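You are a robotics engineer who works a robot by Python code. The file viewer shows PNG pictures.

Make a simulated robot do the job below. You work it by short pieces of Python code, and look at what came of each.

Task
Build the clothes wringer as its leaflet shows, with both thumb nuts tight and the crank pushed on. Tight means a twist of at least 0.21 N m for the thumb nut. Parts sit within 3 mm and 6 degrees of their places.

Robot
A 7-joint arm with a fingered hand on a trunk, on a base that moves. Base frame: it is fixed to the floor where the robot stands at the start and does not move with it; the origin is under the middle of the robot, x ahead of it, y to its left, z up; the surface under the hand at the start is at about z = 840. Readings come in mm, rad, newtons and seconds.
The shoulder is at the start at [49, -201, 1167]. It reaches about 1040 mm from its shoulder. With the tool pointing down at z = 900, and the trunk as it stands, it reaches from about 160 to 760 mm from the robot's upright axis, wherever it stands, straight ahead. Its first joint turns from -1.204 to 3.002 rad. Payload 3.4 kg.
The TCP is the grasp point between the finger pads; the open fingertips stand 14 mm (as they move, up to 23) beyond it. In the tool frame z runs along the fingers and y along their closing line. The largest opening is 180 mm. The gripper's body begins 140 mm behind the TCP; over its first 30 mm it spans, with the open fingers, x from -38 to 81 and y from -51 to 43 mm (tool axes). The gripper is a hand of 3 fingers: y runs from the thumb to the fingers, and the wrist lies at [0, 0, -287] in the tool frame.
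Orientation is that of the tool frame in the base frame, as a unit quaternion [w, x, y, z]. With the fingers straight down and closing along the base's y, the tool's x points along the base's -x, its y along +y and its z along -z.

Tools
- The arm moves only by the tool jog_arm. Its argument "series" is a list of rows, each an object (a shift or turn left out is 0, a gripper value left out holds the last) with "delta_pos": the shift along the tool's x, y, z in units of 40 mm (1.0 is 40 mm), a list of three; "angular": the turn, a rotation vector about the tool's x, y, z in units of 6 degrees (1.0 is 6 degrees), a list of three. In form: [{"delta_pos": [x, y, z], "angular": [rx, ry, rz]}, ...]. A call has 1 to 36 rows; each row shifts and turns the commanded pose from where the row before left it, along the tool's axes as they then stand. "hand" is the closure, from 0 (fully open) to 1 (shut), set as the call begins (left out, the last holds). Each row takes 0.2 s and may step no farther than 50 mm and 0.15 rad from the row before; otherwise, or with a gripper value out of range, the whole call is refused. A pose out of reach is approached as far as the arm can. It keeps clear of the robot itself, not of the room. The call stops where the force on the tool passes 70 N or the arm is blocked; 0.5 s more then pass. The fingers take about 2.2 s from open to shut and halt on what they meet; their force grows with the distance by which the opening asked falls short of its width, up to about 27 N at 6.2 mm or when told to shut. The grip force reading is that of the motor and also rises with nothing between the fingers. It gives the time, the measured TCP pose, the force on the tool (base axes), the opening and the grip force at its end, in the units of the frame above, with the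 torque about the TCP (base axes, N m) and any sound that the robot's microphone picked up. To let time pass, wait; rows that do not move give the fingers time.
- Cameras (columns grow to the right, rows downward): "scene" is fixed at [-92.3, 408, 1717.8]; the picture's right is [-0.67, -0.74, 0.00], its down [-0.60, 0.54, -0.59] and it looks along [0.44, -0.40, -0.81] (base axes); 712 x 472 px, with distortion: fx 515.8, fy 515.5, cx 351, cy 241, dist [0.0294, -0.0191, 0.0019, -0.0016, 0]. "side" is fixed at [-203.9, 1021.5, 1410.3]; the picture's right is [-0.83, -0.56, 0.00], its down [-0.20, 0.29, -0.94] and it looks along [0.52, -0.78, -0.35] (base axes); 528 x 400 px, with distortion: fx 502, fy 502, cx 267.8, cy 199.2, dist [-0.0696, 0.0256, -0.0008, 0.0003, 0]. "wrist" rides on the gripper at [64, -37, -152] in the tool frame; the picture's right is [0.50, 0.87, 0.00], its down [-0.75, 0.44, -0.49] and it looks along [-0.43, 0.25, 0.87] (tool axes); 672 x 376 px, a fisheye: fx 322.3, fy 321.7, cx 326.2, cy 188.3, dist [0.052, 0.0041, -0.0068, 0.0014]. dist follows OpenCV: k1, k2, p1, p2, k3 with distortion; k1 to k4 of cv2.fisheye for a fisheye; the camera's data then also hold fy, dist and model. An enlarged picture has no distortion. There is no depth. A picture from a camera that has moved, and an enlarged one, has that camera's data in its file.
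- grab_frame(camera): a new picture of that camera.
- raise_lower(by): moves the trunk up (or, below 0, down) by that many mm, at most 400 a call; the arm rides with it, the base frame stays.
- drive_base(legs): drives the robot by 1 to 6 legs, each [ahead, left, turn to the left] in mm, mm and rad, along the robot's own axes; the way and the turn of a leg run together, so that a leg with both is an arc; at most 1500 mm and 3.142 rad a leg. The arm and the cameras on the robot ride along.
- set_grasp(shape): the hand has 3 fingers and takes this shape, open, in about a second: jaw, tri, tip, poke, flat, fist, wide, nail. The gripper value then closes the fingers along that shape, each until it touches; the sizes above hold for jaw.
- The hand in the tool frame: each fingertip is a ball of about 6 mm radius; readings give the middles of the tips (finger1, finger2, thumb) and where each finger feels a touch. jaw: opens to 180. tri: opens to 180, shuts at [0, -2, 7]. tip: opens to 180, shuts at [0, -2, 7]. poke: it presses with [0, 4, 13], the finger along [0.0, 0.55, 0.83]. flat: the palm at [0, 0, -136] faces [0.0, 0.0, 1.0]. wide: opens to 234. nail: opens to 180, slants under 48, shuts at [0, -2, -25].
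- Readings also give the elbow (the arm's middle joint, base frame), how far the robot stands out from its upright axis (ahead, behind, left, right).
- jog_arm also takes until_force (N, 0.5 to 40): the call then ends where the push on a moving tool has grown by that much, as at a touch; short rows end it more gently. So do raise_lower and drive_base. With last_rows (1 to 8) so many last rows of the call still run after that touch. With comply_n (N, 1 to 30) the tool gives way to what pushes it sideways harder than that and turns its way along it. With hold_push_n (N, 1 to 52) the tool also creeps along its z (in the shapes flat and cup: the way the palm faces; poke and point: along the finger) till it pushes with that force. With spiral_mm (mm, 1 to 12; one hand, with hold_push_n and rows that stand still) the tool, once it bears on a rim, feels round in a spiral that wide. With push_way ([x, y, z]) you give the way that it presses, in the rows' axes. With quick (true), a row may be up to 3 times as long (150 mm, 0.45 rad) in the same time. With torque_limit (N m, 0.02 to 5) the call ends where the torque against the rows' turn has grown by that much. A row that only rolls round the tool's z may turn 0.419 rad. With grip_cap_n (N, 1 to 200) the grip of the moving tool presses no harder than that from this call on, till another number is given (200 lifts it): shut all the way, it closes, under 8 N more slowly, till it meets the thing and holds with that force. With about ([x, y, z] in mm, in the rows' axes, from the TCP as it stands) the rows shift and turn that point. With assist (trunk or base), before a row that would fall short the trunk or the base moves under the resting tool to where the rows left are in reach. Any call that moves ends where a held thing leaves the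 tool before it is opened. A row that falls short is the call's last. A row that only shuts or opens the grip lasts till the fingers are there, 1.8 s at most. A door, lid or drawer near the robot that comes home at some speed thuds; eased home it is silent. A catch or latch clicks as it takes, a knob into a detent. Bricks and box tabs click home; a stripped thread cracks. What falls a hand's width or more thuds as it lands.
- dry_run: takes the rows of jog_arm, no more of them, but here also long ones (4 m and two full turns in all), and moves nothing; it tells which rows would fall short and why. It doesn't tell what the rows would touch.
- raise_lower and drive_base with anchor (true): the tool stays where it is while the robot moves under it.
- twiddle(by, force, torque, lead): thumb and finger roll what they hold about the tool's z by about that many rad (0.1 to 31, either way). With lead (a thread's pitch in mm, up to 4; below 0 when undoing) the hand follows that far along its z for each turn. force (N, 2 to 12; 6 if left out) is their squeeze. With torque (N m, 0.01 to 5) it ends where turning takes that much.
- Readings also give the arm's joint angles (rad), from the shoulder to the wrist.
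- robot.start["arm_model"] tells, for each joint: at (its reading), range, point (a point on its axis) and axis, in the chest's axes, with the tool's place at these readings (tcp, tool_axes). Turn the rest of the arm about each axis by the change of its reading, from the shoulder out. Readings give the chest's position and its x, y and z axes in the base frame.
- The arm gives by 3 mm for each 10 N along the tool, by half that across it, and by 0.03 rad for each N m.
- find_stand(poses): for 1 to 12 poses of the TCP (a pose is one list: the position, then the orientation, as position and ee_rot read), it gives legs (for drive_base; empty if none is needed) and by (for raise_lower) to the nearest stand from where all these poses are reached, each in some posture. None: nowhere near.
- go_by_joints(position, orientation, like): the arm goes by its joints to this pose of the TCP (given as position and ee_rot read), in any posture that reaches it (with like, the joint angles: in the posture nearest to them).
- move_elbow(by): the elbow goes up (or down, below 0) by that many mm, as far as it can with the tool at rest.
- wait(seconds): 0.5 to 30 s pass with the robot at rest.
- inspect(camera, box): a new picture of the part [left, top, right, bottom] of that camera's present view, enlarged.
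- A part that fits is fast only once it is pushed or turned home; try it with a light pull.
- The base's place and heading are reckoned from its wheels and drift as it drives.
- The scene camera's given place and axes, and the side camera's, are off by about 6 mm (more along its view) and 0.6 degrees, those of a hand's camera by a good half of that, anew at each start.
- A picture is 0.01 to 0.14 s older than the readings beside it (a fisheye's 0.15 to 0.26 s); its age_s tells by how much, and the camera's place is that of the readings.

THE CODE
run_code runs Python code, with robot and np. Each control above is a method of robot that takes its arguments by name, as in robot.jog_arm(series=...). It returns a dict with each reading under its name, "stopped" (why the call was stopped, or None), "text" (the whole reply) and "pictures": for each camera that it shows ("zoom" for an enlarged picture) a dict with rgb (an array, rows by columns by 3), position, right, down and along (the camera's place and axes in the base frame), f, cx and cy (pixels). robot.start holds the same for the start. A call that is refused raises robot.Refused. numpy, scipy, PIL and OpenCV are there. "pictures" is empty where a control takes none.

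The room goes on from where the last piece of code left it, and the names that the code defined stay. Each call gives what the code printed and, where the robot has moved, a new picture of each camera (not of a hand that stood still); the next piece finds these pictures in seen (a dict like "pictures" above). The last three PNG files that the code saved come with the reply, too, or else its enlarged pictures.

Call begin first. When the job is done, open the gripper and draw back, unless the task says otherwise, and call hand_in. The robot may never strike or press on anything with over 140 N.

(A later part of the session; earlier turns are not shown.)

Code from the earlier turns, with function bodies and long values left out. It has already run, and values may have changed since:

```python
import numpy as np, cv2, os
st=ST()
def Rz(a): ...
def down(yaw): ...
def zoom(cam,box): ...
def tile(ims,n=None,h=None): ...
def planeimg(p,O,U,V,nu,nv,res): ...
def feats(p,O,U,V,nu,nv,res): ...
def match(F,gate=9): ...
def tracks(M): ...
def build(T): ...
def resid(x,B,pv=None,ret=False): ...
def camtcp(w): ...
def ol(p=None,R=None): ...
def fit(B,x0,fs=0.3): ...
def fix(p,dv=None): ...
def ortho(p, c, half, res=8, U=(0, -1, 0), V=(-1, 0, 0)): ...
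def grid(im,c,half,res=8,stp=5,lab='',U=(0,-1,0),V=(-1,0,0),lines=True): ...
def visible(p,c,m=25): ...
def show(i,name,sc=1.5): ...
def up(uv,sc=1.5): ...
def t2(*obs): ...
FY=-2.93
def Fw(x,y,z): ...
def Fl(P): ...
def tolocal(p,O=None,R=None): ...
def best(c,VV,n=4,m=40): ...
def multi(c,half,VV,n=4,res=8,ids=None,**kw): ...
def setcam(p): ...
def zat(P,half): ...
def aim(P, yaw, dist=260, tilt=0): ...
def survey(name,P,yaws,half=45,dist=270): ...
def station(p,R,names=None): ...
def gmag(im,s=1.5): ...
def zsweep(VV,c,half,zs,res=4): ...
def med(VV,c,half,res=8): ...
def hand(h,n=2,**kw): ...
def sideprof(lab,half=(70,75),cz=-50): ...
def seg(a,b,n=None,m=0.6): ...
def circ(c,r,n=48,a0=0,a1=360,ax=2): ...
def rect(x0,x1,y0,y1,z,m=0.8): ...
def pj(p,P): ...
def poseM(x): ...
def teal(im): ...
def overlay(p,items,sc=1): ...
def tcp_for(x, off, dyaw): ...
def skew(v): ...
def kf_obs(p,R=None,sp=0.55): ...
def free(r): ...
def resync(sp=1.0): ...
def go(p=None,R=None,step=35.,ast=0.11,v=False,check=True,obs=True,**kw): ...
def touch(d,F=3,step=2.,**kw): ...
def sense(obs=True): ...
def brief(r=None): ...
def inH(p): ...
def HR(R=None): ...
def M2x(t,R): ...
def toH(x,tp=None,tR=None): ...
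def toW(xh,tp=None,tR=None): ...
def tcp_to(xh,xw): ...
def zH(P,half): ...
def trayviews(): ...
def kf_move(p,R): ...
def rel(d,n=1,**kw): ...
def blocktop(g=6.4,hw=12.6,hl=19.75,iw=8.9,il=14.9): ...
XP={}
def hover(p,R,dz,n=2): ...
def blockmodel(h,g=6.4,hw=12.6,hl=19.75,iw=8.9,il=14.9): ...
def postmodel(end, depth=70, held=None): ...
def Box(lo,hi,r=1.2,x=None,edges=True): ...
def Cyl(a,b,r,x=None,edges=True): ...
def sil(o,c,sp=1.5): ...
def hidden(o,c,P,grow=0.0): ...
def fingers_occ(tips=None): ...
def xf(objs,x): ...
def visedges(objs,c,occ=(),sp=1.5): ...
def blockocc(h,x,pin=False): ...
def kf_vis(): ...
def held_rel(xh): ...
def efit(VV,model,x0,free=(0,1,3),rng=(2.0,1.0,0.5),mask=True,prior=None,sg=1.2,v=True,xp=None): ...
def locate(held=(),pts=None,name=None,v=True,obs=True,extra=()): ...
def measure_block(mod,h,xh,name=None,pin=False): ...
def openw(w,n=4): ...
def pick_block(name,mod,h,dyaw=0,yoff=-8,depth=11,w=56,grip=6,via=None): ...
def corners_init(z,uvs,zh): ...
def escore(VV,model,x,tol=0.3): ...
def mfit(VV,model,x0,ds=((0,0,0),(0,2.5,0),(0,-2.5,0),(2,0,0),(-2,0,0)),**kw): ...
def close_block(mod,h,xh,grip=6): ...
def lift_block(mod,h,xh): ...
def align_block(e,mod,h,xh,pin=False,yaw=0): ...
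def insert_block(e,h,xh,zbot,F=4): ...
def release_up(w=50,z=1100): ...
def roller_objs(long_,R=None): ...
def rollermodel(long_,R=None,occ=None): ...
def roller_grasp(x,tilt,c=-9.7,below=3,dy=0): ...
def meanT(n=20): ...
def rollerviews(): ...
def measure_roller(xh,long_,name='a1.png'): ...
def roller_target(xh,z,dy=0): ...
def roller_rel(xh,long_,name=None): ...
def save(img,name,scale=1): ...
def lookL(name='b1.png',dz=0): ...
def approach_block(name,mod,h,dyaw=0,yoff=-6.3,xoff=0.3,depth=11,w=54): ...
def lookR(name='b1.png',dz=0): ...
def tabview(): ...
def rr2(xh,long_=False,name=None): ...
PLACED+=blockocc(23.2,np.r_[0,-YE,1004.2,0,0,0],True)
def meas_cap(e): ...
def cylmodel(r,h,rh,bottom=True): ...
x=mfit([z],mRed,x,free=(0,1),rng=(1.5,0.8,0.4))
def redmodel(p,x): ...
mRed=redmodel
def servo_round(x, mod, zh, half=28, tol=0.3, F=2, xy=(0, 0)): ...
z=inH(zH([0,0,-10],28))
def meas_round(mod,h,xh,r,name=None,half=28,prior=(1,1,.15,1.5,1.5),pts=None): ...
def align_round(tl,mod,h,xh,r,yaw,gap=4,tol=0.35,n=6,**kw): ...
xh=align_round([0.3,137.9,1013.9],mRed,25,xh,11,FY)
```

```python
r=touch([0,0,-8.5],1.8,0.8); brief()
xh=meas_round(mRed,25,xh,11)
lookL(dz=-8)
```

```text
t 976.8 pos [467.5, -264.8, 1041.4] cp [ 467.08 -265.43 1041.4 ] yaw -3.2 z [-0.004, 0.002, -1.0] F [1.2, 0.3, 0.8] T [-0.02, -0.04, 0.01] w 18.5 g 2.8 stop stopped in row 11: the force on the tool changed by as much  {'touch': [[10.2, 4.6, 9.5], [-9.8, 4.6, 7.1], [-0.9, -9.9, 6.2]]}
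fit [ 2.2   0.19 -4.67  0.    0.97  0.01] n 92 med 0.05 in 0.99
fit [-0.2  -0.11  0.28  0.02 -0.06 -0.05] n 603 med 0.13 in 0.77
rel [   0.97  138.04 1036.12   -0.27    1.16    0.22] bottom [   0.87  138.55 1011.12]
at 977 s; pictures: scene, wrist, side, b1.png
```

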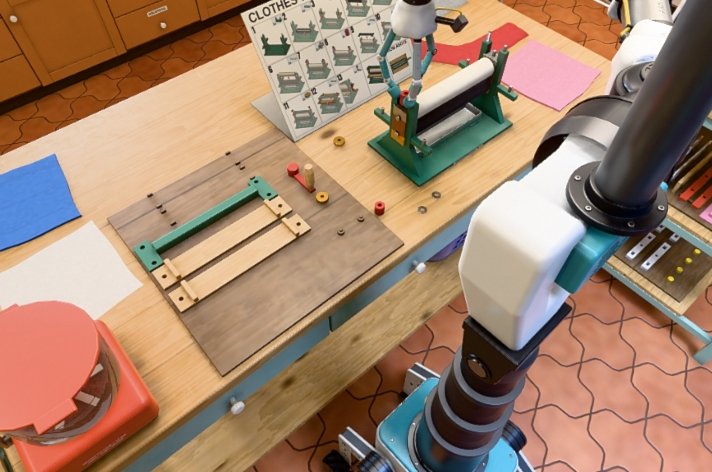

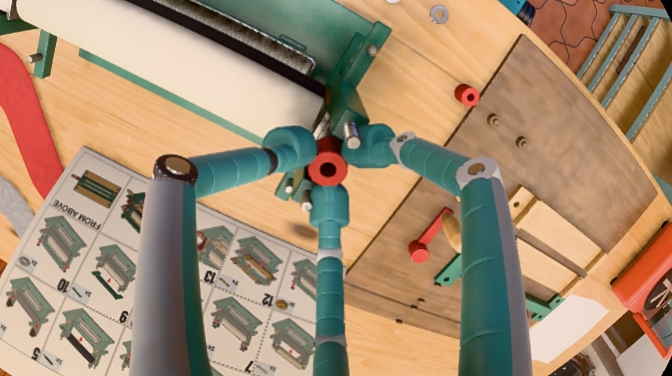

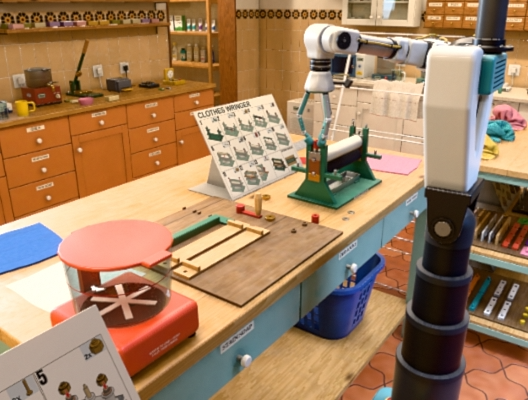

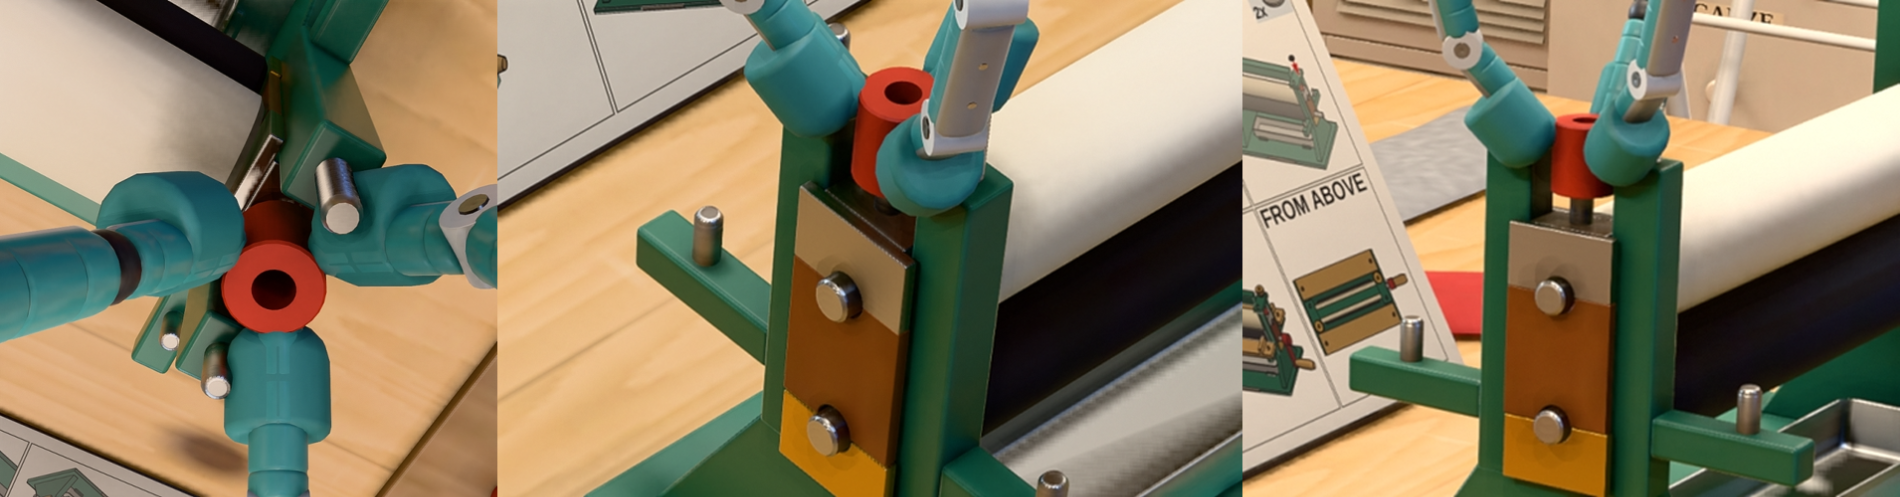

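```python
rel([0,0,0.7]); release_up(w=28,z=1085); brief(); sense(); lookL(dz=-8)
```

```text
t 981.6 pos [467.8, -264.5, 1085.6] cp [ 467.6  -264.74 1085.37] yaw -3.2 z [-0.004, 0.0, -1.0] F [0.9, 0.8, 0.1] T [-0.01, -0.01, -0.03] w 28.7 g 0.1 stop  {}
at 982 s; pictures: scene, wrist, side, b1.png
```

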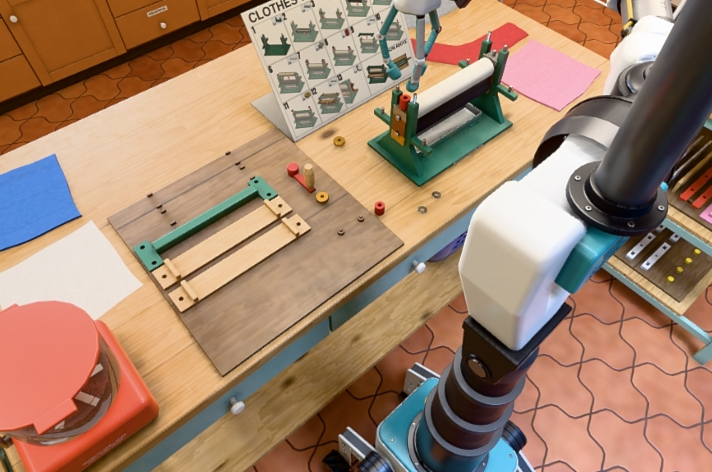

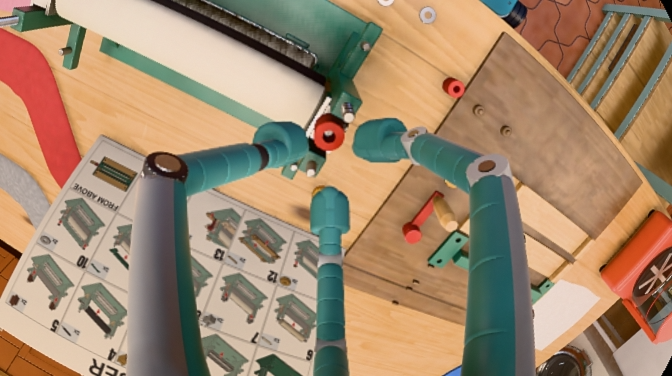

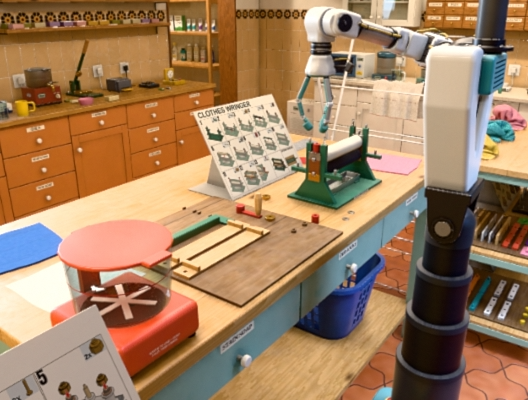

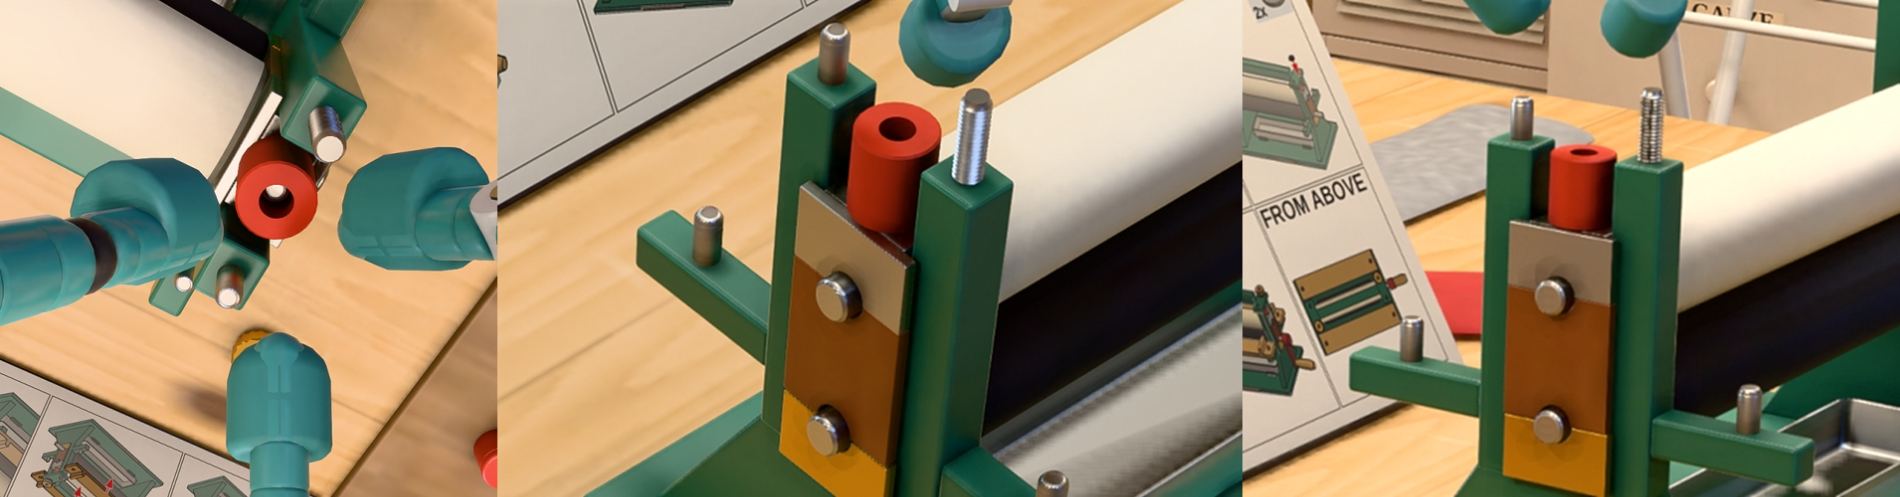

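```python
PLACED+=[Cyl([0.3,137.9,1003.3],[0.3,137.9,1028.3],11,edges=False)]
x=XP['red2'].copy(); openw(40)
go([x[0],x[1],1085]); go([x[0],x[1],960],down(FY)); print(st.r['joint angles'],st.r['elbow']); go([x[0],x[1],897],step=20); sense()
z=zat(x[:3],30); x=mfit([z],mRed,x,free=(0,1),rng=(1.5,0.8,0.4)); XP['red2']=x
xh=servo_round(x,mRed,-4.4,tol=0.6)
hand(1-27/180,2,grip_cap_n=4); hand(1,8,grip_cap_n=4); sense(obs=False); brief()
z=inH(zH([0,0,-10],28)); xh=efit([z],mRed,xh,free=(0,1,2,4,5),rng=(1.,0.5,0.3),prior=[2,2,.3,2,2])
save(tile([overlay(z,[(mRed,xh)]),zoom('side',[297,200,333,236])['rgb']],2,700),'a1.png')
```

```text
[1.34, 0.869, -1.459, 2.443, 1.407, -1.649, 0.035] [286.4, -476.5, 1228.1]
mfit [ 392.26 -126.61  864.5     0.      0.      0.  ] score 11.1 in 0.93
mfit [-0.18 -0.54 -4.02  0.    0.    0.  ] score 10.8 in 0.91
t 993.9 pos [392.8, -126.9, 868.5] cp [ 392.18 -126.18  868.9 ] yaw -2.7 z [0.002, -0.004, -1.0] F [0.26, 0.16, 0.02] T [-0.01, 0.02, 0.01] w 18.2 g 4.4 stop  {'touch': [[8.1, 6.3, 6.6], [-9.1, 6.2, 6.0], [-1.3, -10.2, 6.8]]}
fit [ 0.6   0.95 -4.    0.   -1.21  0.64] n 103 med 0.07 in 0.88
at 994 s; pictures: scene, wrist, side, a1.png
```

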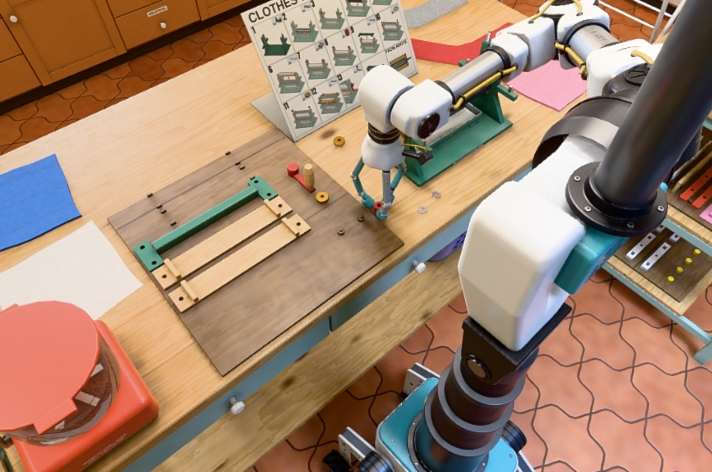

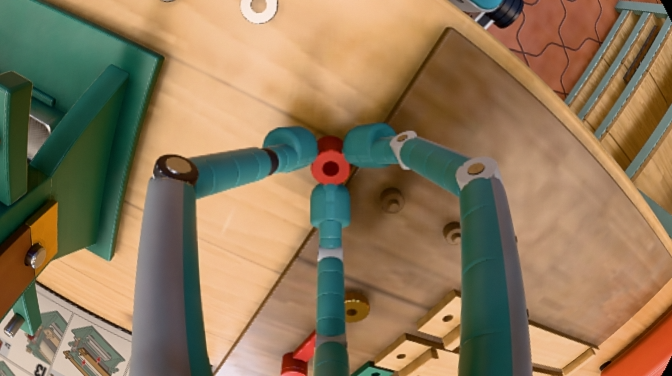

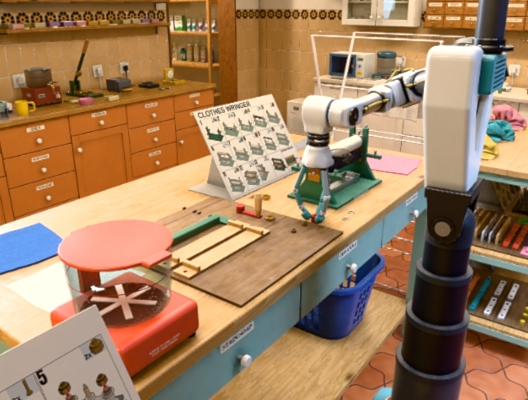

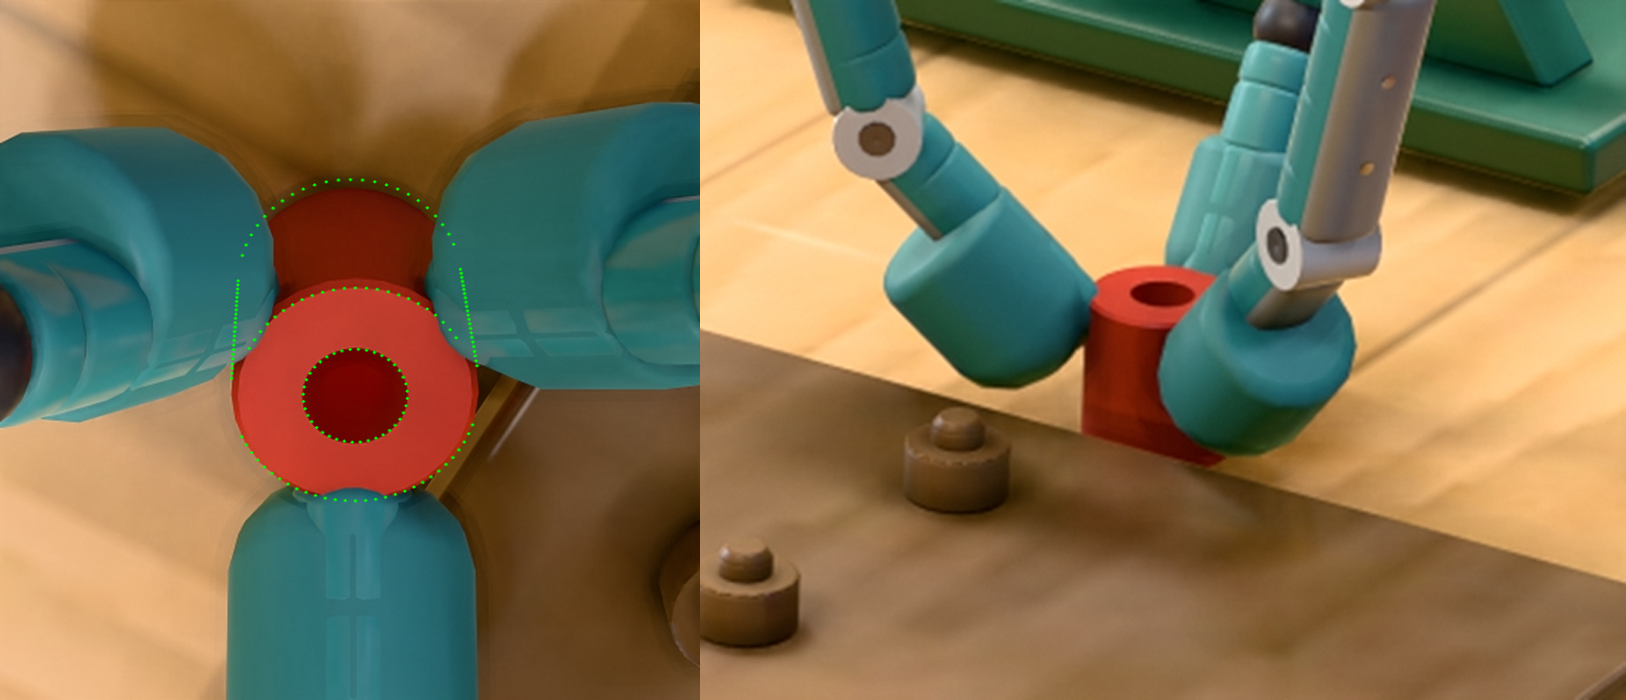

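```python
go(st.cp+[0,0,8],step=4); go(st.cp+[0,0,50],step=20); sense(); st.load=np.array([0,0,st.r['mean force'][2]]); brief()
go([st.cp[0],st.cp[1],1100],step=25); go([440,-300,1105],step=25)
xh=align_round([-0.5,-138.0,1014.1],mRed,25,xh,11,FY); brief()
```

```text
t 996.2 pos [392.4, -125.7, 926.6] cp [ 392.27 -126.03  926.58] yaw -2.7 z [0.002, -0.004, -1.0] F [-0.05, 0.07, -0.06] T [0.04, -0.01, 0.03] w 17.7 g 4.2 stop  {'touch': [[7.9, 6.2, 7.2], [-10.1, 6.0, 6.8], [-0.6, -9.6, 7.0]]}
fit [ 0.83  1.26 -4.05  0.   -0.62 -0.38] n 103 med 0.06 in 0.96
fit [-0.38 -0.46  0.36 -0.09  0.08 -0.08] n 952 med 0.17 in 0.64
rel [   1.01 -137.24 1058.89    0.26   -0.92   -0.45] bottom [   1.21 -137.64 1033.89]
fit [ 0.84  1.26 -4.09  0.   -0.51 -0.32] n 101 med 0.06 in 0.95
fit [-0.79 -1.11  0.35 -0.09  0.07 -0.06] n 931 med 0.18 in 0.65
rel [  -0.23 -136.97 1044.62    0.28   -0.76   -0.36] bottom [  -0.07 -137.3  1019.62]
fit [ 0.85  1.28 -4.14  0.   -0.65 -0.39] n 105 med 0.06 in 0.96
fit [-0.78 -0.85 -0.1  -0.05 -0.02 -0.05] n 903 med 0.16 in 0.63
rel [  -2.28 -137.92 1045.01    0.22   -0.78   -0.43] bottom [  -2.09 -138.26 1020.01]
fit [ 0.87  1.29 -4.19  0.   -0.58 -0.31] n 99 med 0.07 in 0.97
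fit [-0.77 -0.56  0.29 -0.08  0.13 -0.06] n 935 med 0.20 in 0.61
rel [  -0.17 -137.44 1043.89    0.34   -0.89   -0.33] bottom [  -0.02 -137.83 1018.89]
fit [ 0.8   1.25 -4.23  0.   -0.19 -2.18] n 103 med 0.07 in 0.97
fit [-0.18 -0.33  0.28 -0.11  0.12 -0.08] n 947 med 0.28 in 0.43
rel [  -0.57 -137.11 1043.57    0.26   -0.56   -2.22] bottom [   0.4  -137.35 1018.59]
fit [ 0.96  1.2  -4.26  0.    0.12 -1.75] n 103 med 0.06 in 0.96
fit [-1.16 -0.84  0.35 -0.13  0.12 -0.06] n 937 med 0.19 in 0.60
rel [  -0.77 -137.36 1042.64    0.35   -0.21   -1.77] bottom [   0.01 -137.45 1017.66]
fit [ 0.98  1.21 -4.3   0.    0.28 -1.55] n 100 med 0.06 in 0.98
fit [-0.82 -0.96  0.32 -0.11  0.15 -0.07] n 926 med 0.19 in 0.66
rel [  -0.79 -137.87 1041.42    0.35   -0.05   -1.59] bottom [  -0.1  -137.89 1016.43]
err [0.4  0.11 2.33]
t 1013.2 pos [451.9, -543.0, 1045.7] cp [ 452.4  -541.56 1046.48] yaw -2.7 z [0.002, -0.004, -1.0] F [0.6, -0.1, 0.1] T [0.0, -0.01, -0.01] w 19.3 g 3.5 stop  {'touch': [[9.9, 5.7, 6.9], [-10.3, 5.7, 7.0], [-2.0, -10.3, 7.4]]}
at 1013 s; pictures: scene, wrist, side, a1.png
```

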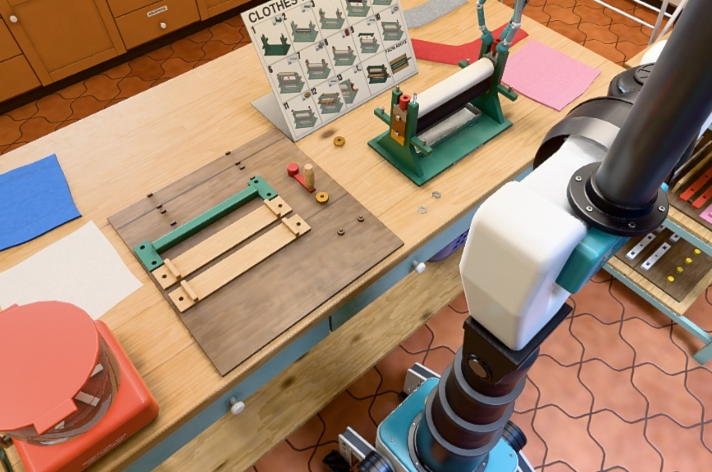

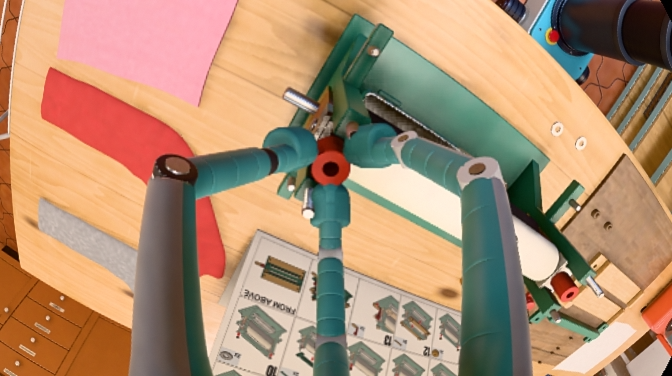

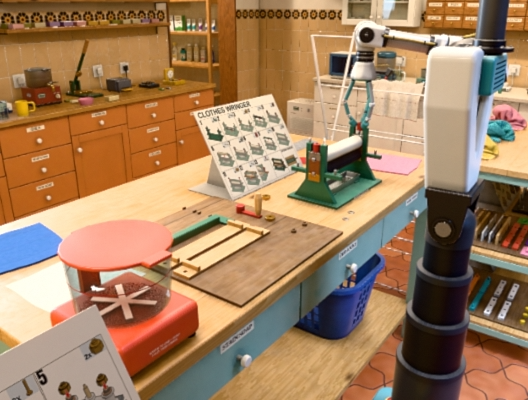

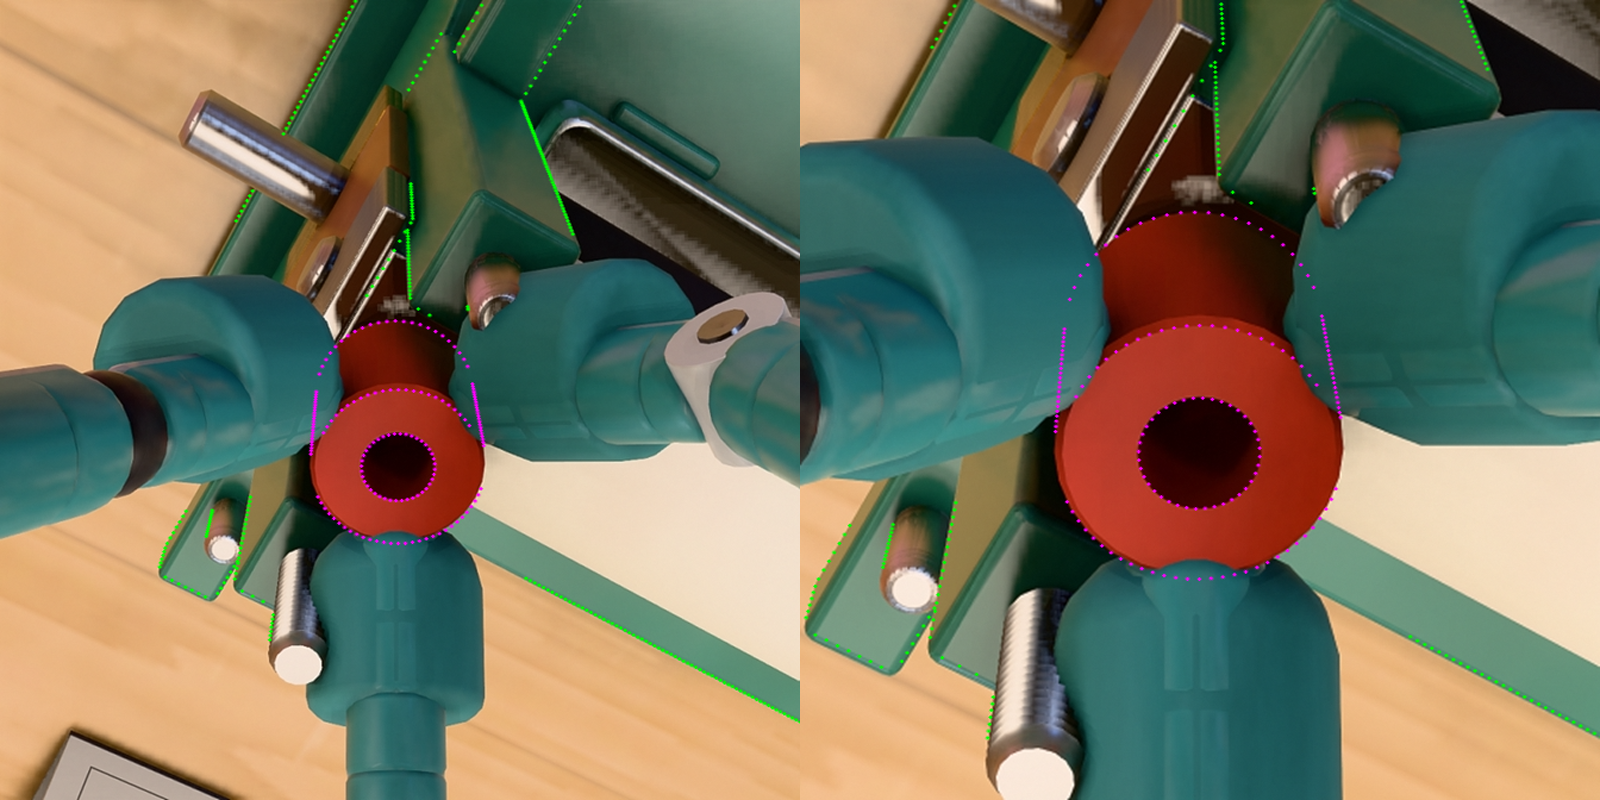

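```python
r=touch([0,0,-5.5],1.8,0.8); brief()
xh[4:]=[-0.55,-0.35]; xh=meas_round(mRed,25,xh,11,prior=(1,1,.15,.5,.5))
lookR(dz=-8)
```

```text
t 1015.4 pos [451.9, -542.7, 1042.6] cp [ 452.4  -541.56 1042.6 ] yaw -2.7 z [0.002, -0.002, -1.0] F [1.2, 0.9, -1.3] T [0.0, -0.04, -0.02] w 20.3 g 2.8 stop stopped in row 7: the force on the tool changed by as much a {'touch': [[10.0, 6.2, 5.3], [-9.9, 6.2, 6.1], [-1.1, -10.5, 7.0]]}
fit [ 1.23  1.16 -4.29  0.   -0.2  -0.3 ] n 101 med 0.07 in 0.89
fit [-0.61 -1.03  0.35 -0.14  0.16 -0.06] n 910 med 0.24 in 0.52
rel [  -0.48 -138.34 1038.16    0.33   -0.55   -0.37] bottom [  -0.32 -138.58 1013.16]
at 1016 s; pictures: scene, wrist, side, b1.png
```

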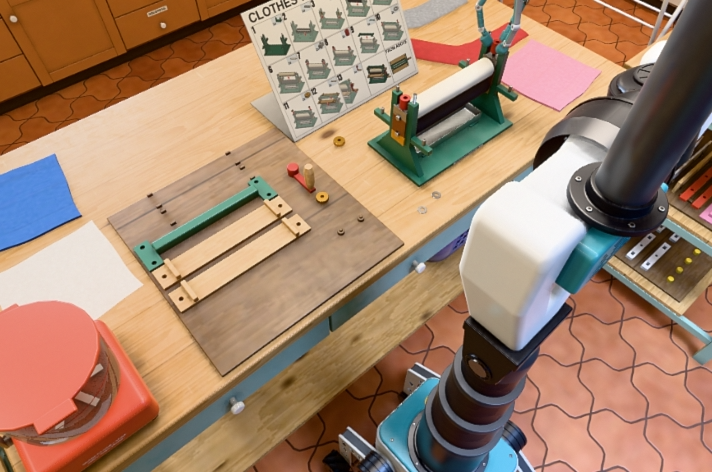

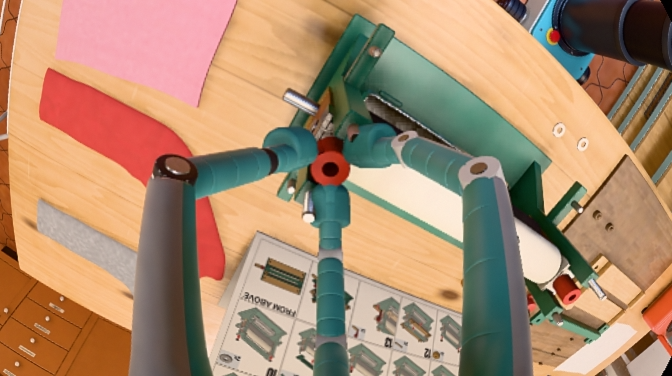

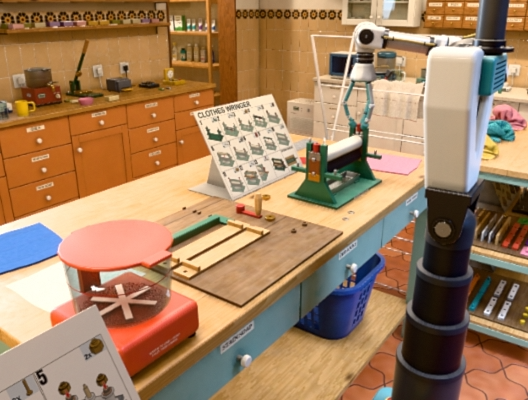

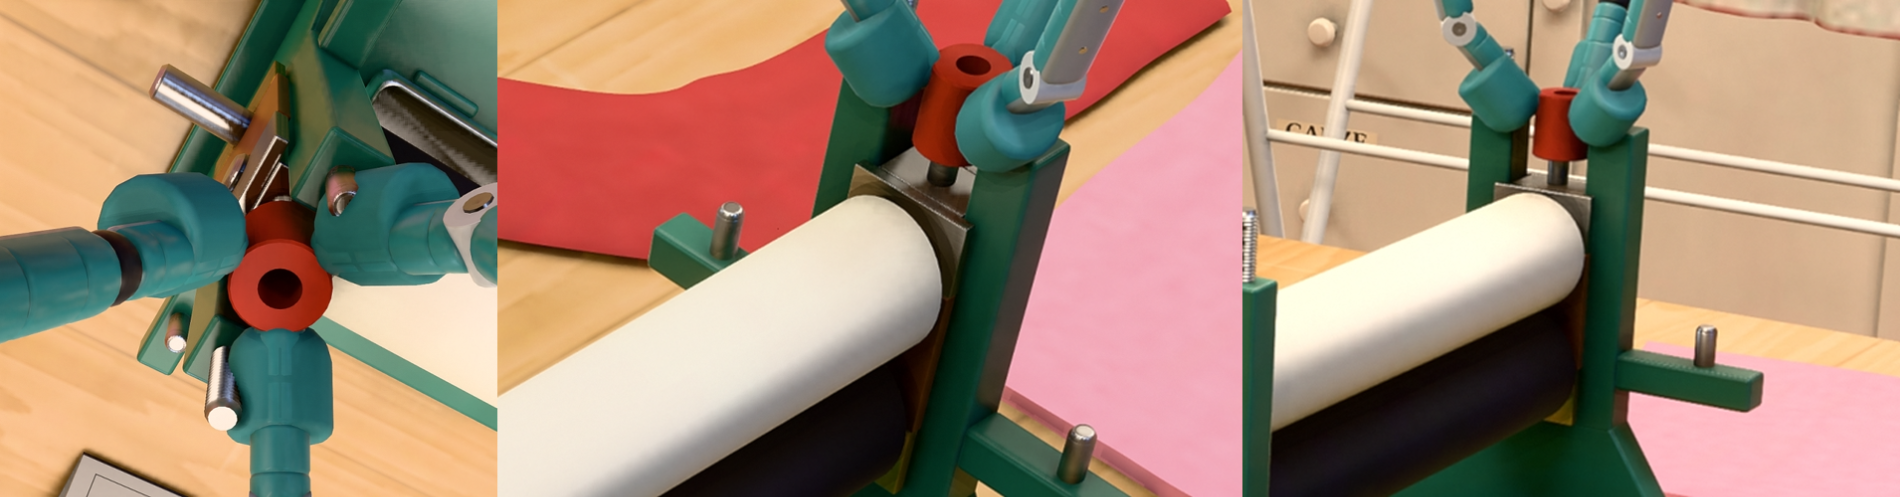

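```python
r=touch([0,0,-2],2.5,0.7); brief()
xh=meas_round(mRed,25,xh,11,prior=(1,1,.15,.5,.5))
if st.bot[2]<1012.6 and abs(st.bot[0]+.5)<1.1 and abs(st.bot[1]+138)<1.1:
    release_up(w=28,z=1085); brief(); sense()
lookR(dz=-8)
```

```text
t 1017.2 pos [451.7, -542.2, 1042.5] cp [ 452.73 -541.9  1042.5 ] yaw -2.7 z [0.002, -0.004, -1.0] F [0.8, -0.1, 0.7] T [-0.01, -0.02, -0.01] w 19.6 g 3.5 stop stopped in row 3: the force on the tool changed by as much a {'touch': [[10.2, 4.9, 7.7], [-10.0, 6.2, 6.9], [-0.8, -9.6, 7.1]]}
fit [ 1.44  1.11 -4.31  0.    0.14 -0.43] n 100 med 0.06 in 0.93
fit [-0.6  -1.01  0.27 -0.11  0.13 -0.05] n 931 med 0.28 in 0.45
rel [  -0.56 -138.07 1038.42    0.31   -0.2    -0.52] bottom [  -0.34 -138.16 1013.42]
at 1018 s; pictures: scene, wrist, side, b1.png
```

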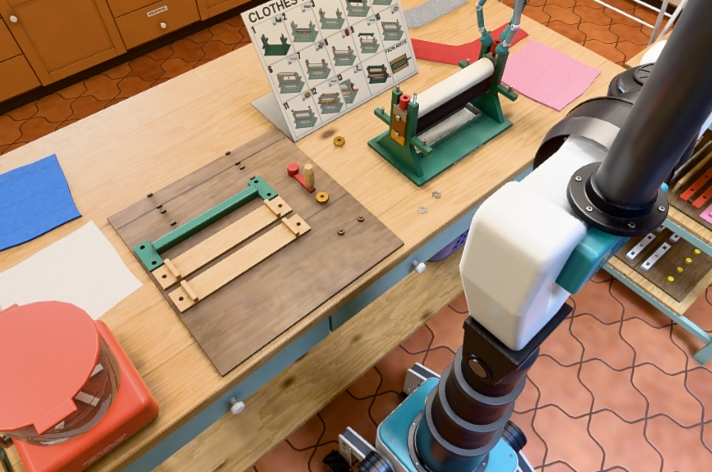

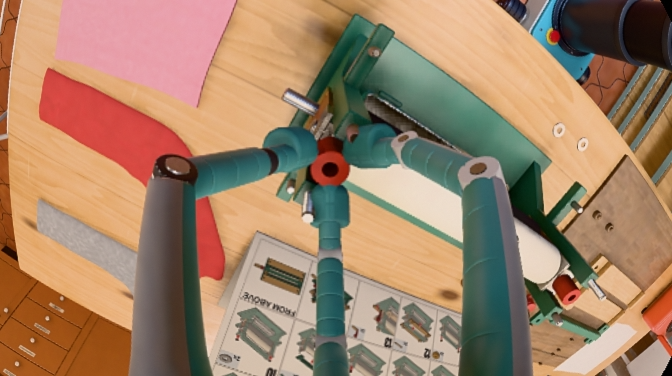

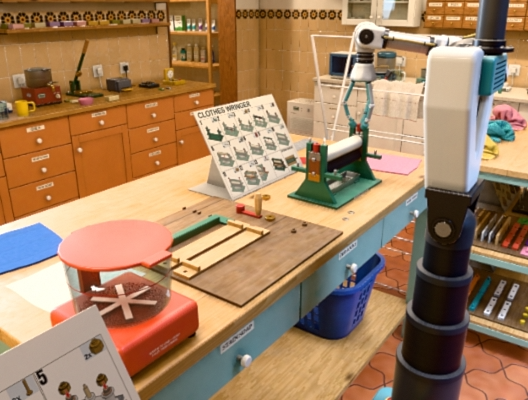

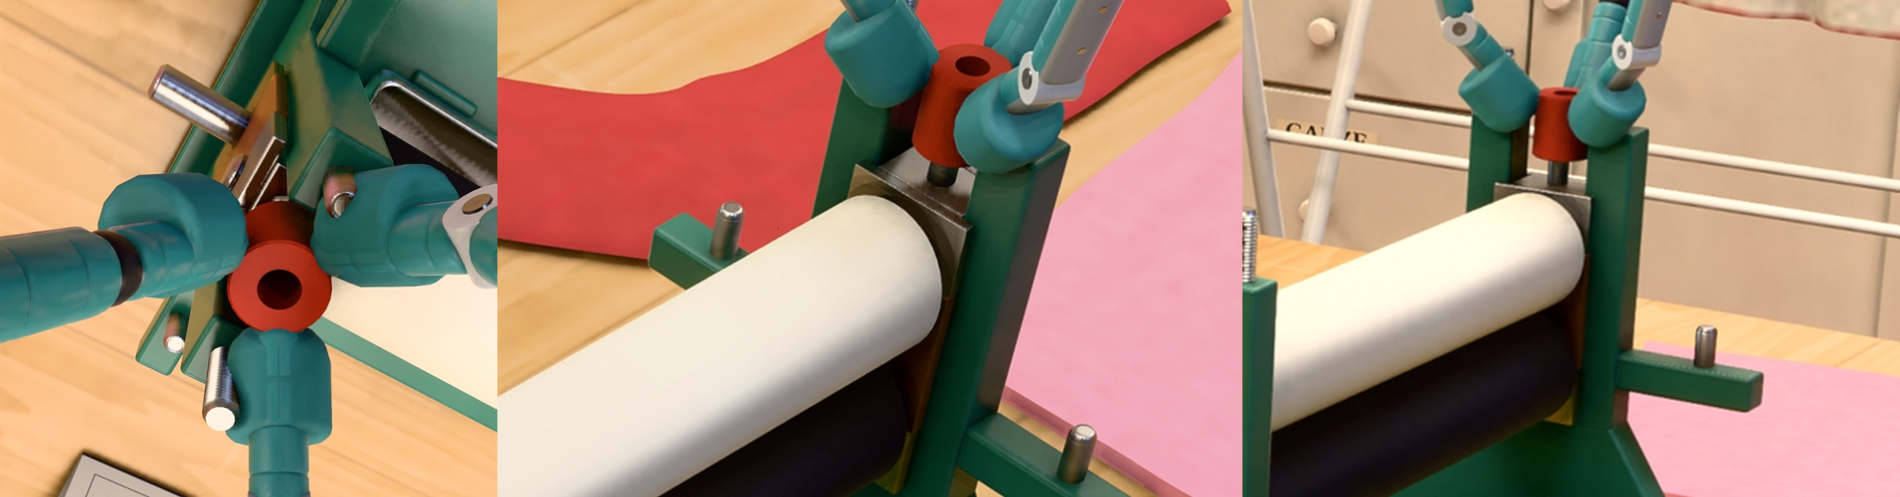

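```python
a=zoom('side',[355,121,381,147]); b=zoom('scene',[494,25,524,55]) if False else zoom('scene',[476,34,506,64])
save(tile([a['rgb'],b['rgb']],2,800),'a1.png')
```

```text
at 1018 s; pictures: a1.png
```

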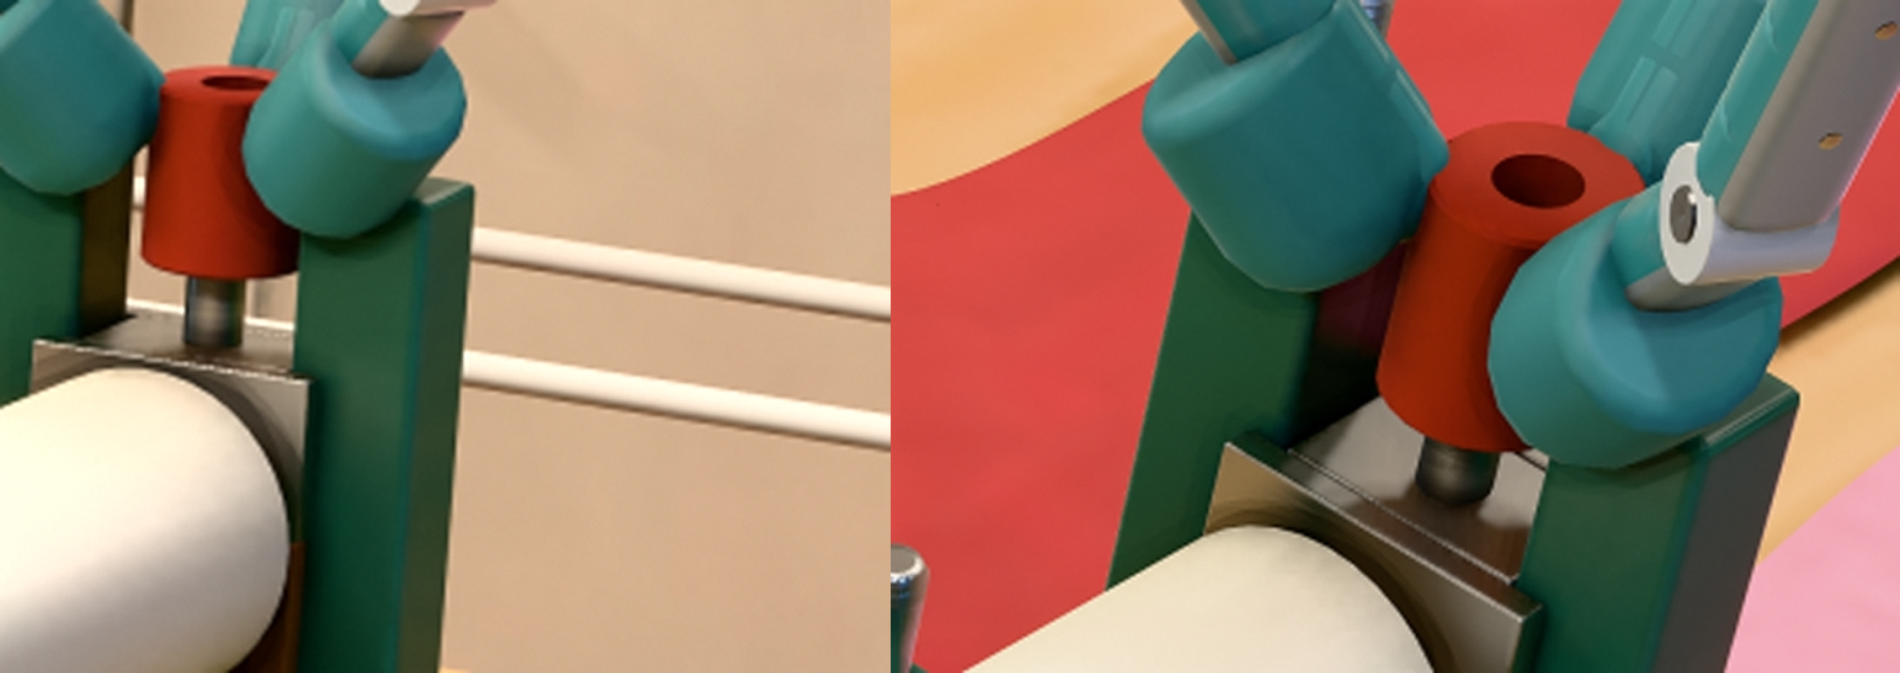

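```python
go(st.cp+[0.75,0.65,0.5],obs=False); sense(obs=False); brief()
a=zoom('side',[350,121,376,147]); b=zoom('scene',[472,34,502,64])
r=touch([0,0,-3.5],2.5,0.7); sense(obs=False); brief()
a2=zoom('side',[350,121,376,147]); b2=zoom('scene',[472,34,502,64])
save(tile([a['rgb'],b['rgb'],a2['rgb'],b2['rgb']],2,670),'a1.png')
```

```text
t 1019.1 pos [452.3, -543.0, 1042.3] cp [ 453.24 -540.97 1043.48] yaw -2.7 z [0.002, -0.004, -1.0] F [1.1, -0.28, 0.89] T [0.0, 0.02, -0.01] w 19.0 g 3.0 stop  {'touch': [[9.6, 5.3, 9.0], [-10.5, 5.7, 6.6], [-1.7, -9.8, 7.3]]}
t 1021.1 pos [452.6, -543.1, 1041.9] cp [ 453.24 -540.97 1042.  ] yaw -2.7 z [0.002, -0.004, -1.0] F [1.19, -0.23, 0.99] T [-0.01, 0.01, -0.04] w 18.2 g 3.0 stop  {'touch': [[11.5, 6.1, 9.0], [-9.7, 6.4, 6.6], [-0.9, -10.2, 7.6]]}
at 1021 s; pictures: scene, wrist, side, a1.png
```

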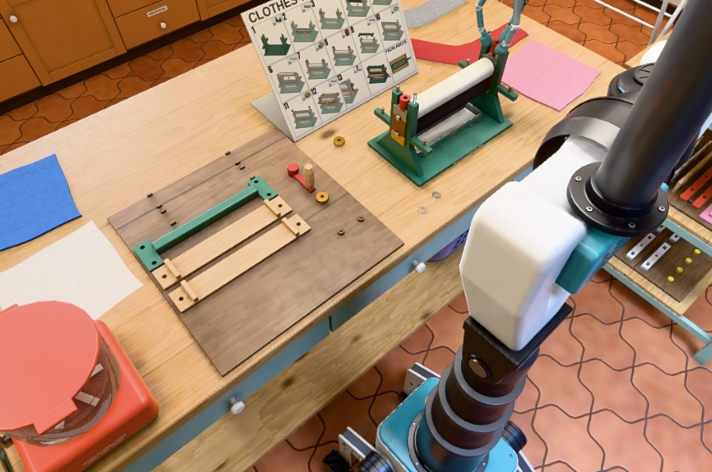

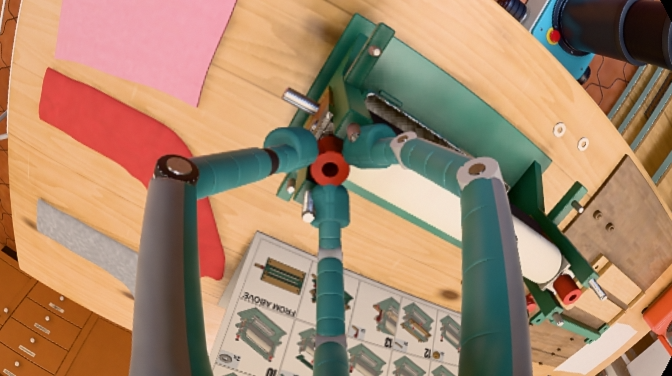

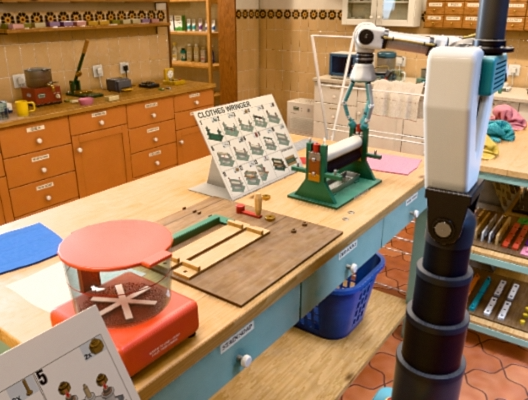

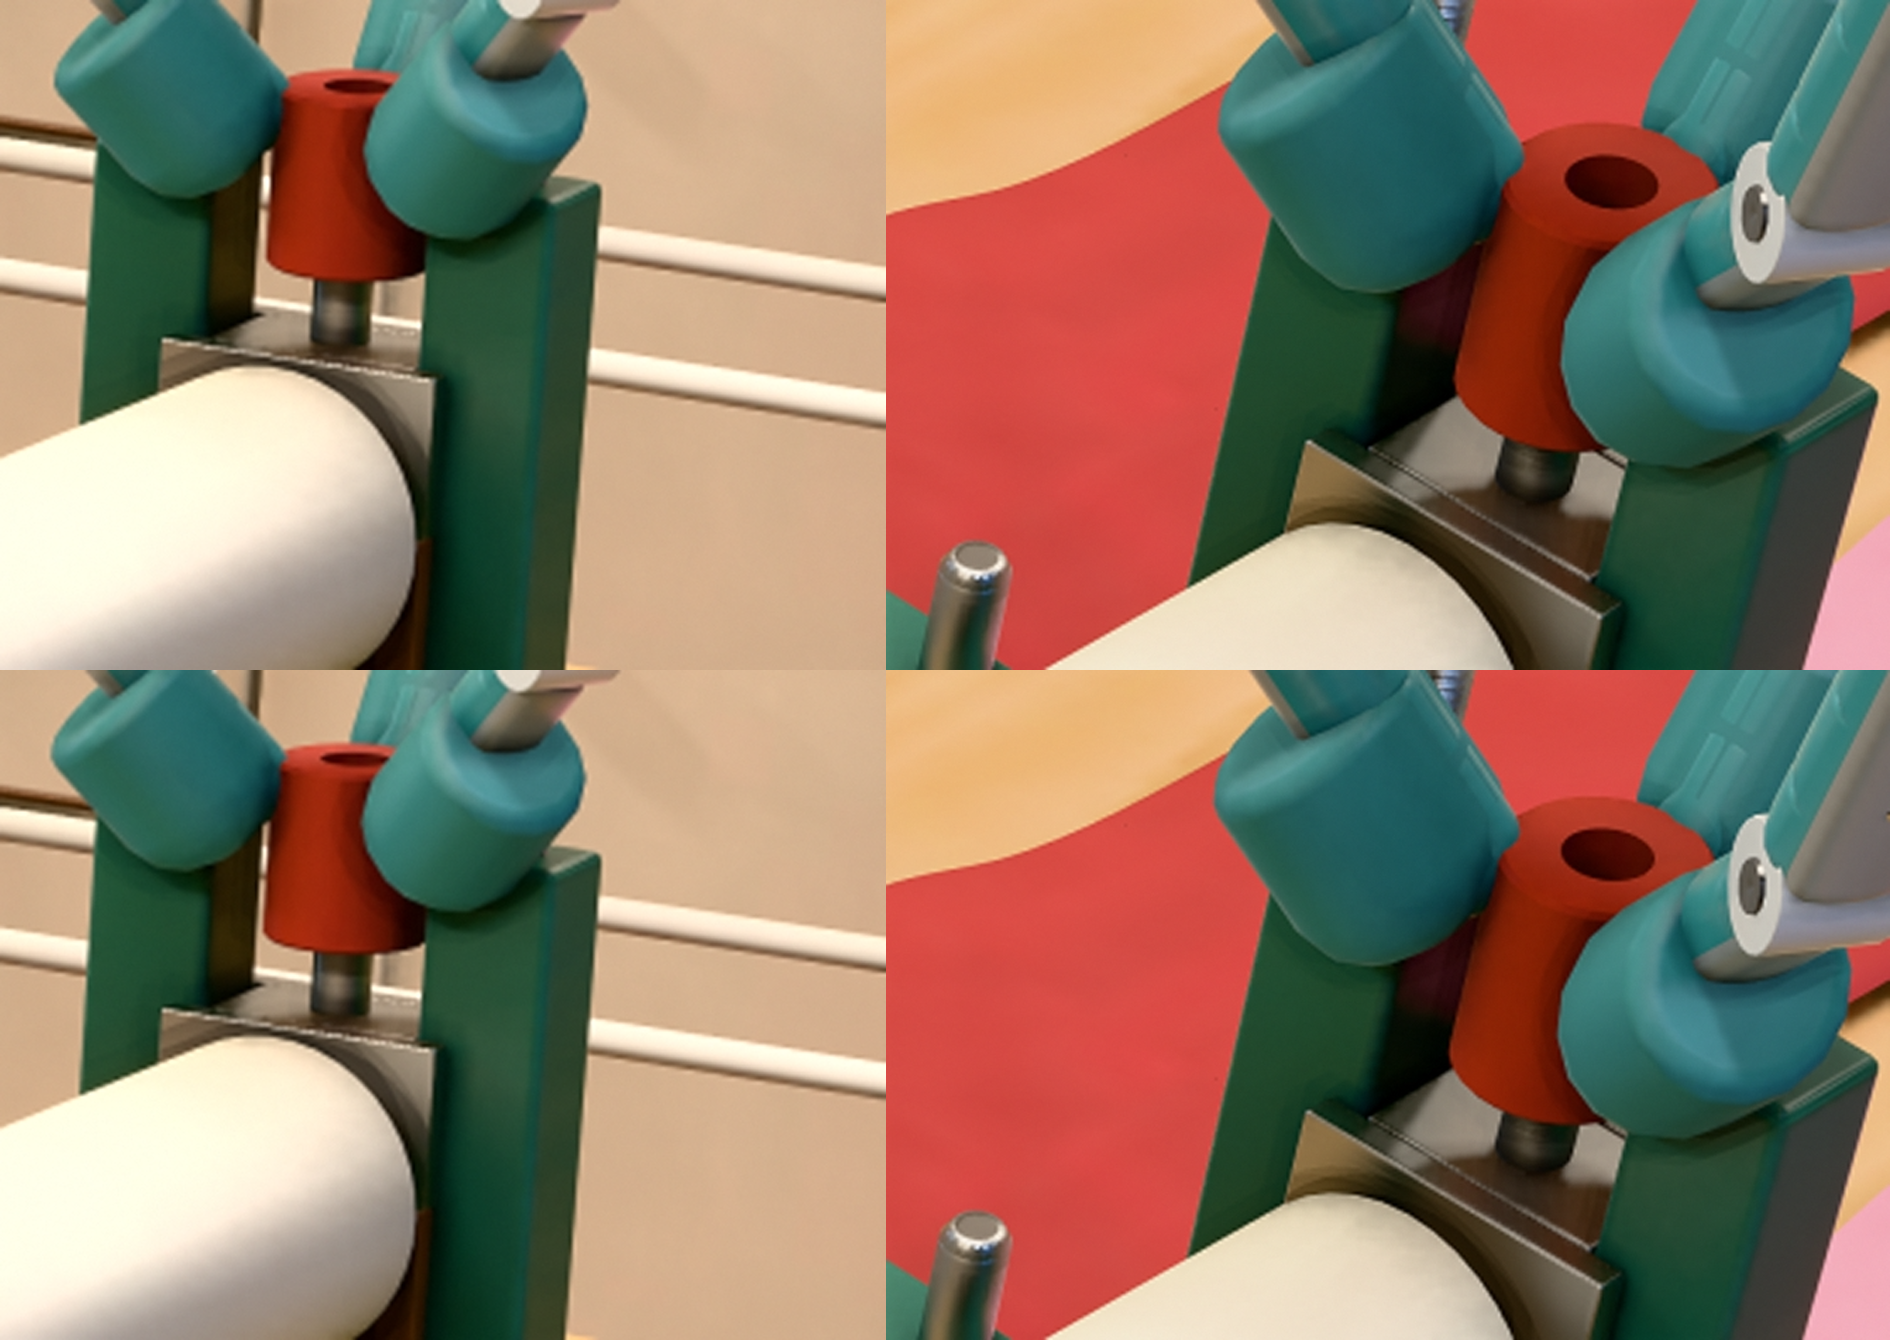

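```python
rel([0.2,0.2,0.5]); release_up(w=28,z=1085); brief(); sense(); lookR(dz=-8)
```

```text
t 1026.2 pos [454.0, -540.6, 1082.9] cp [ 453.74 -540.68 1083.24] yaw -2.6 z [-0.0, -0.004, -1.0] F [0.4, -0.3, 0.2] T [0.03, -0.02, -0.01] w 26.2 g 0.1 stop  {}
at 1027 s; pictures: scene, wrist, side, b1.png
```

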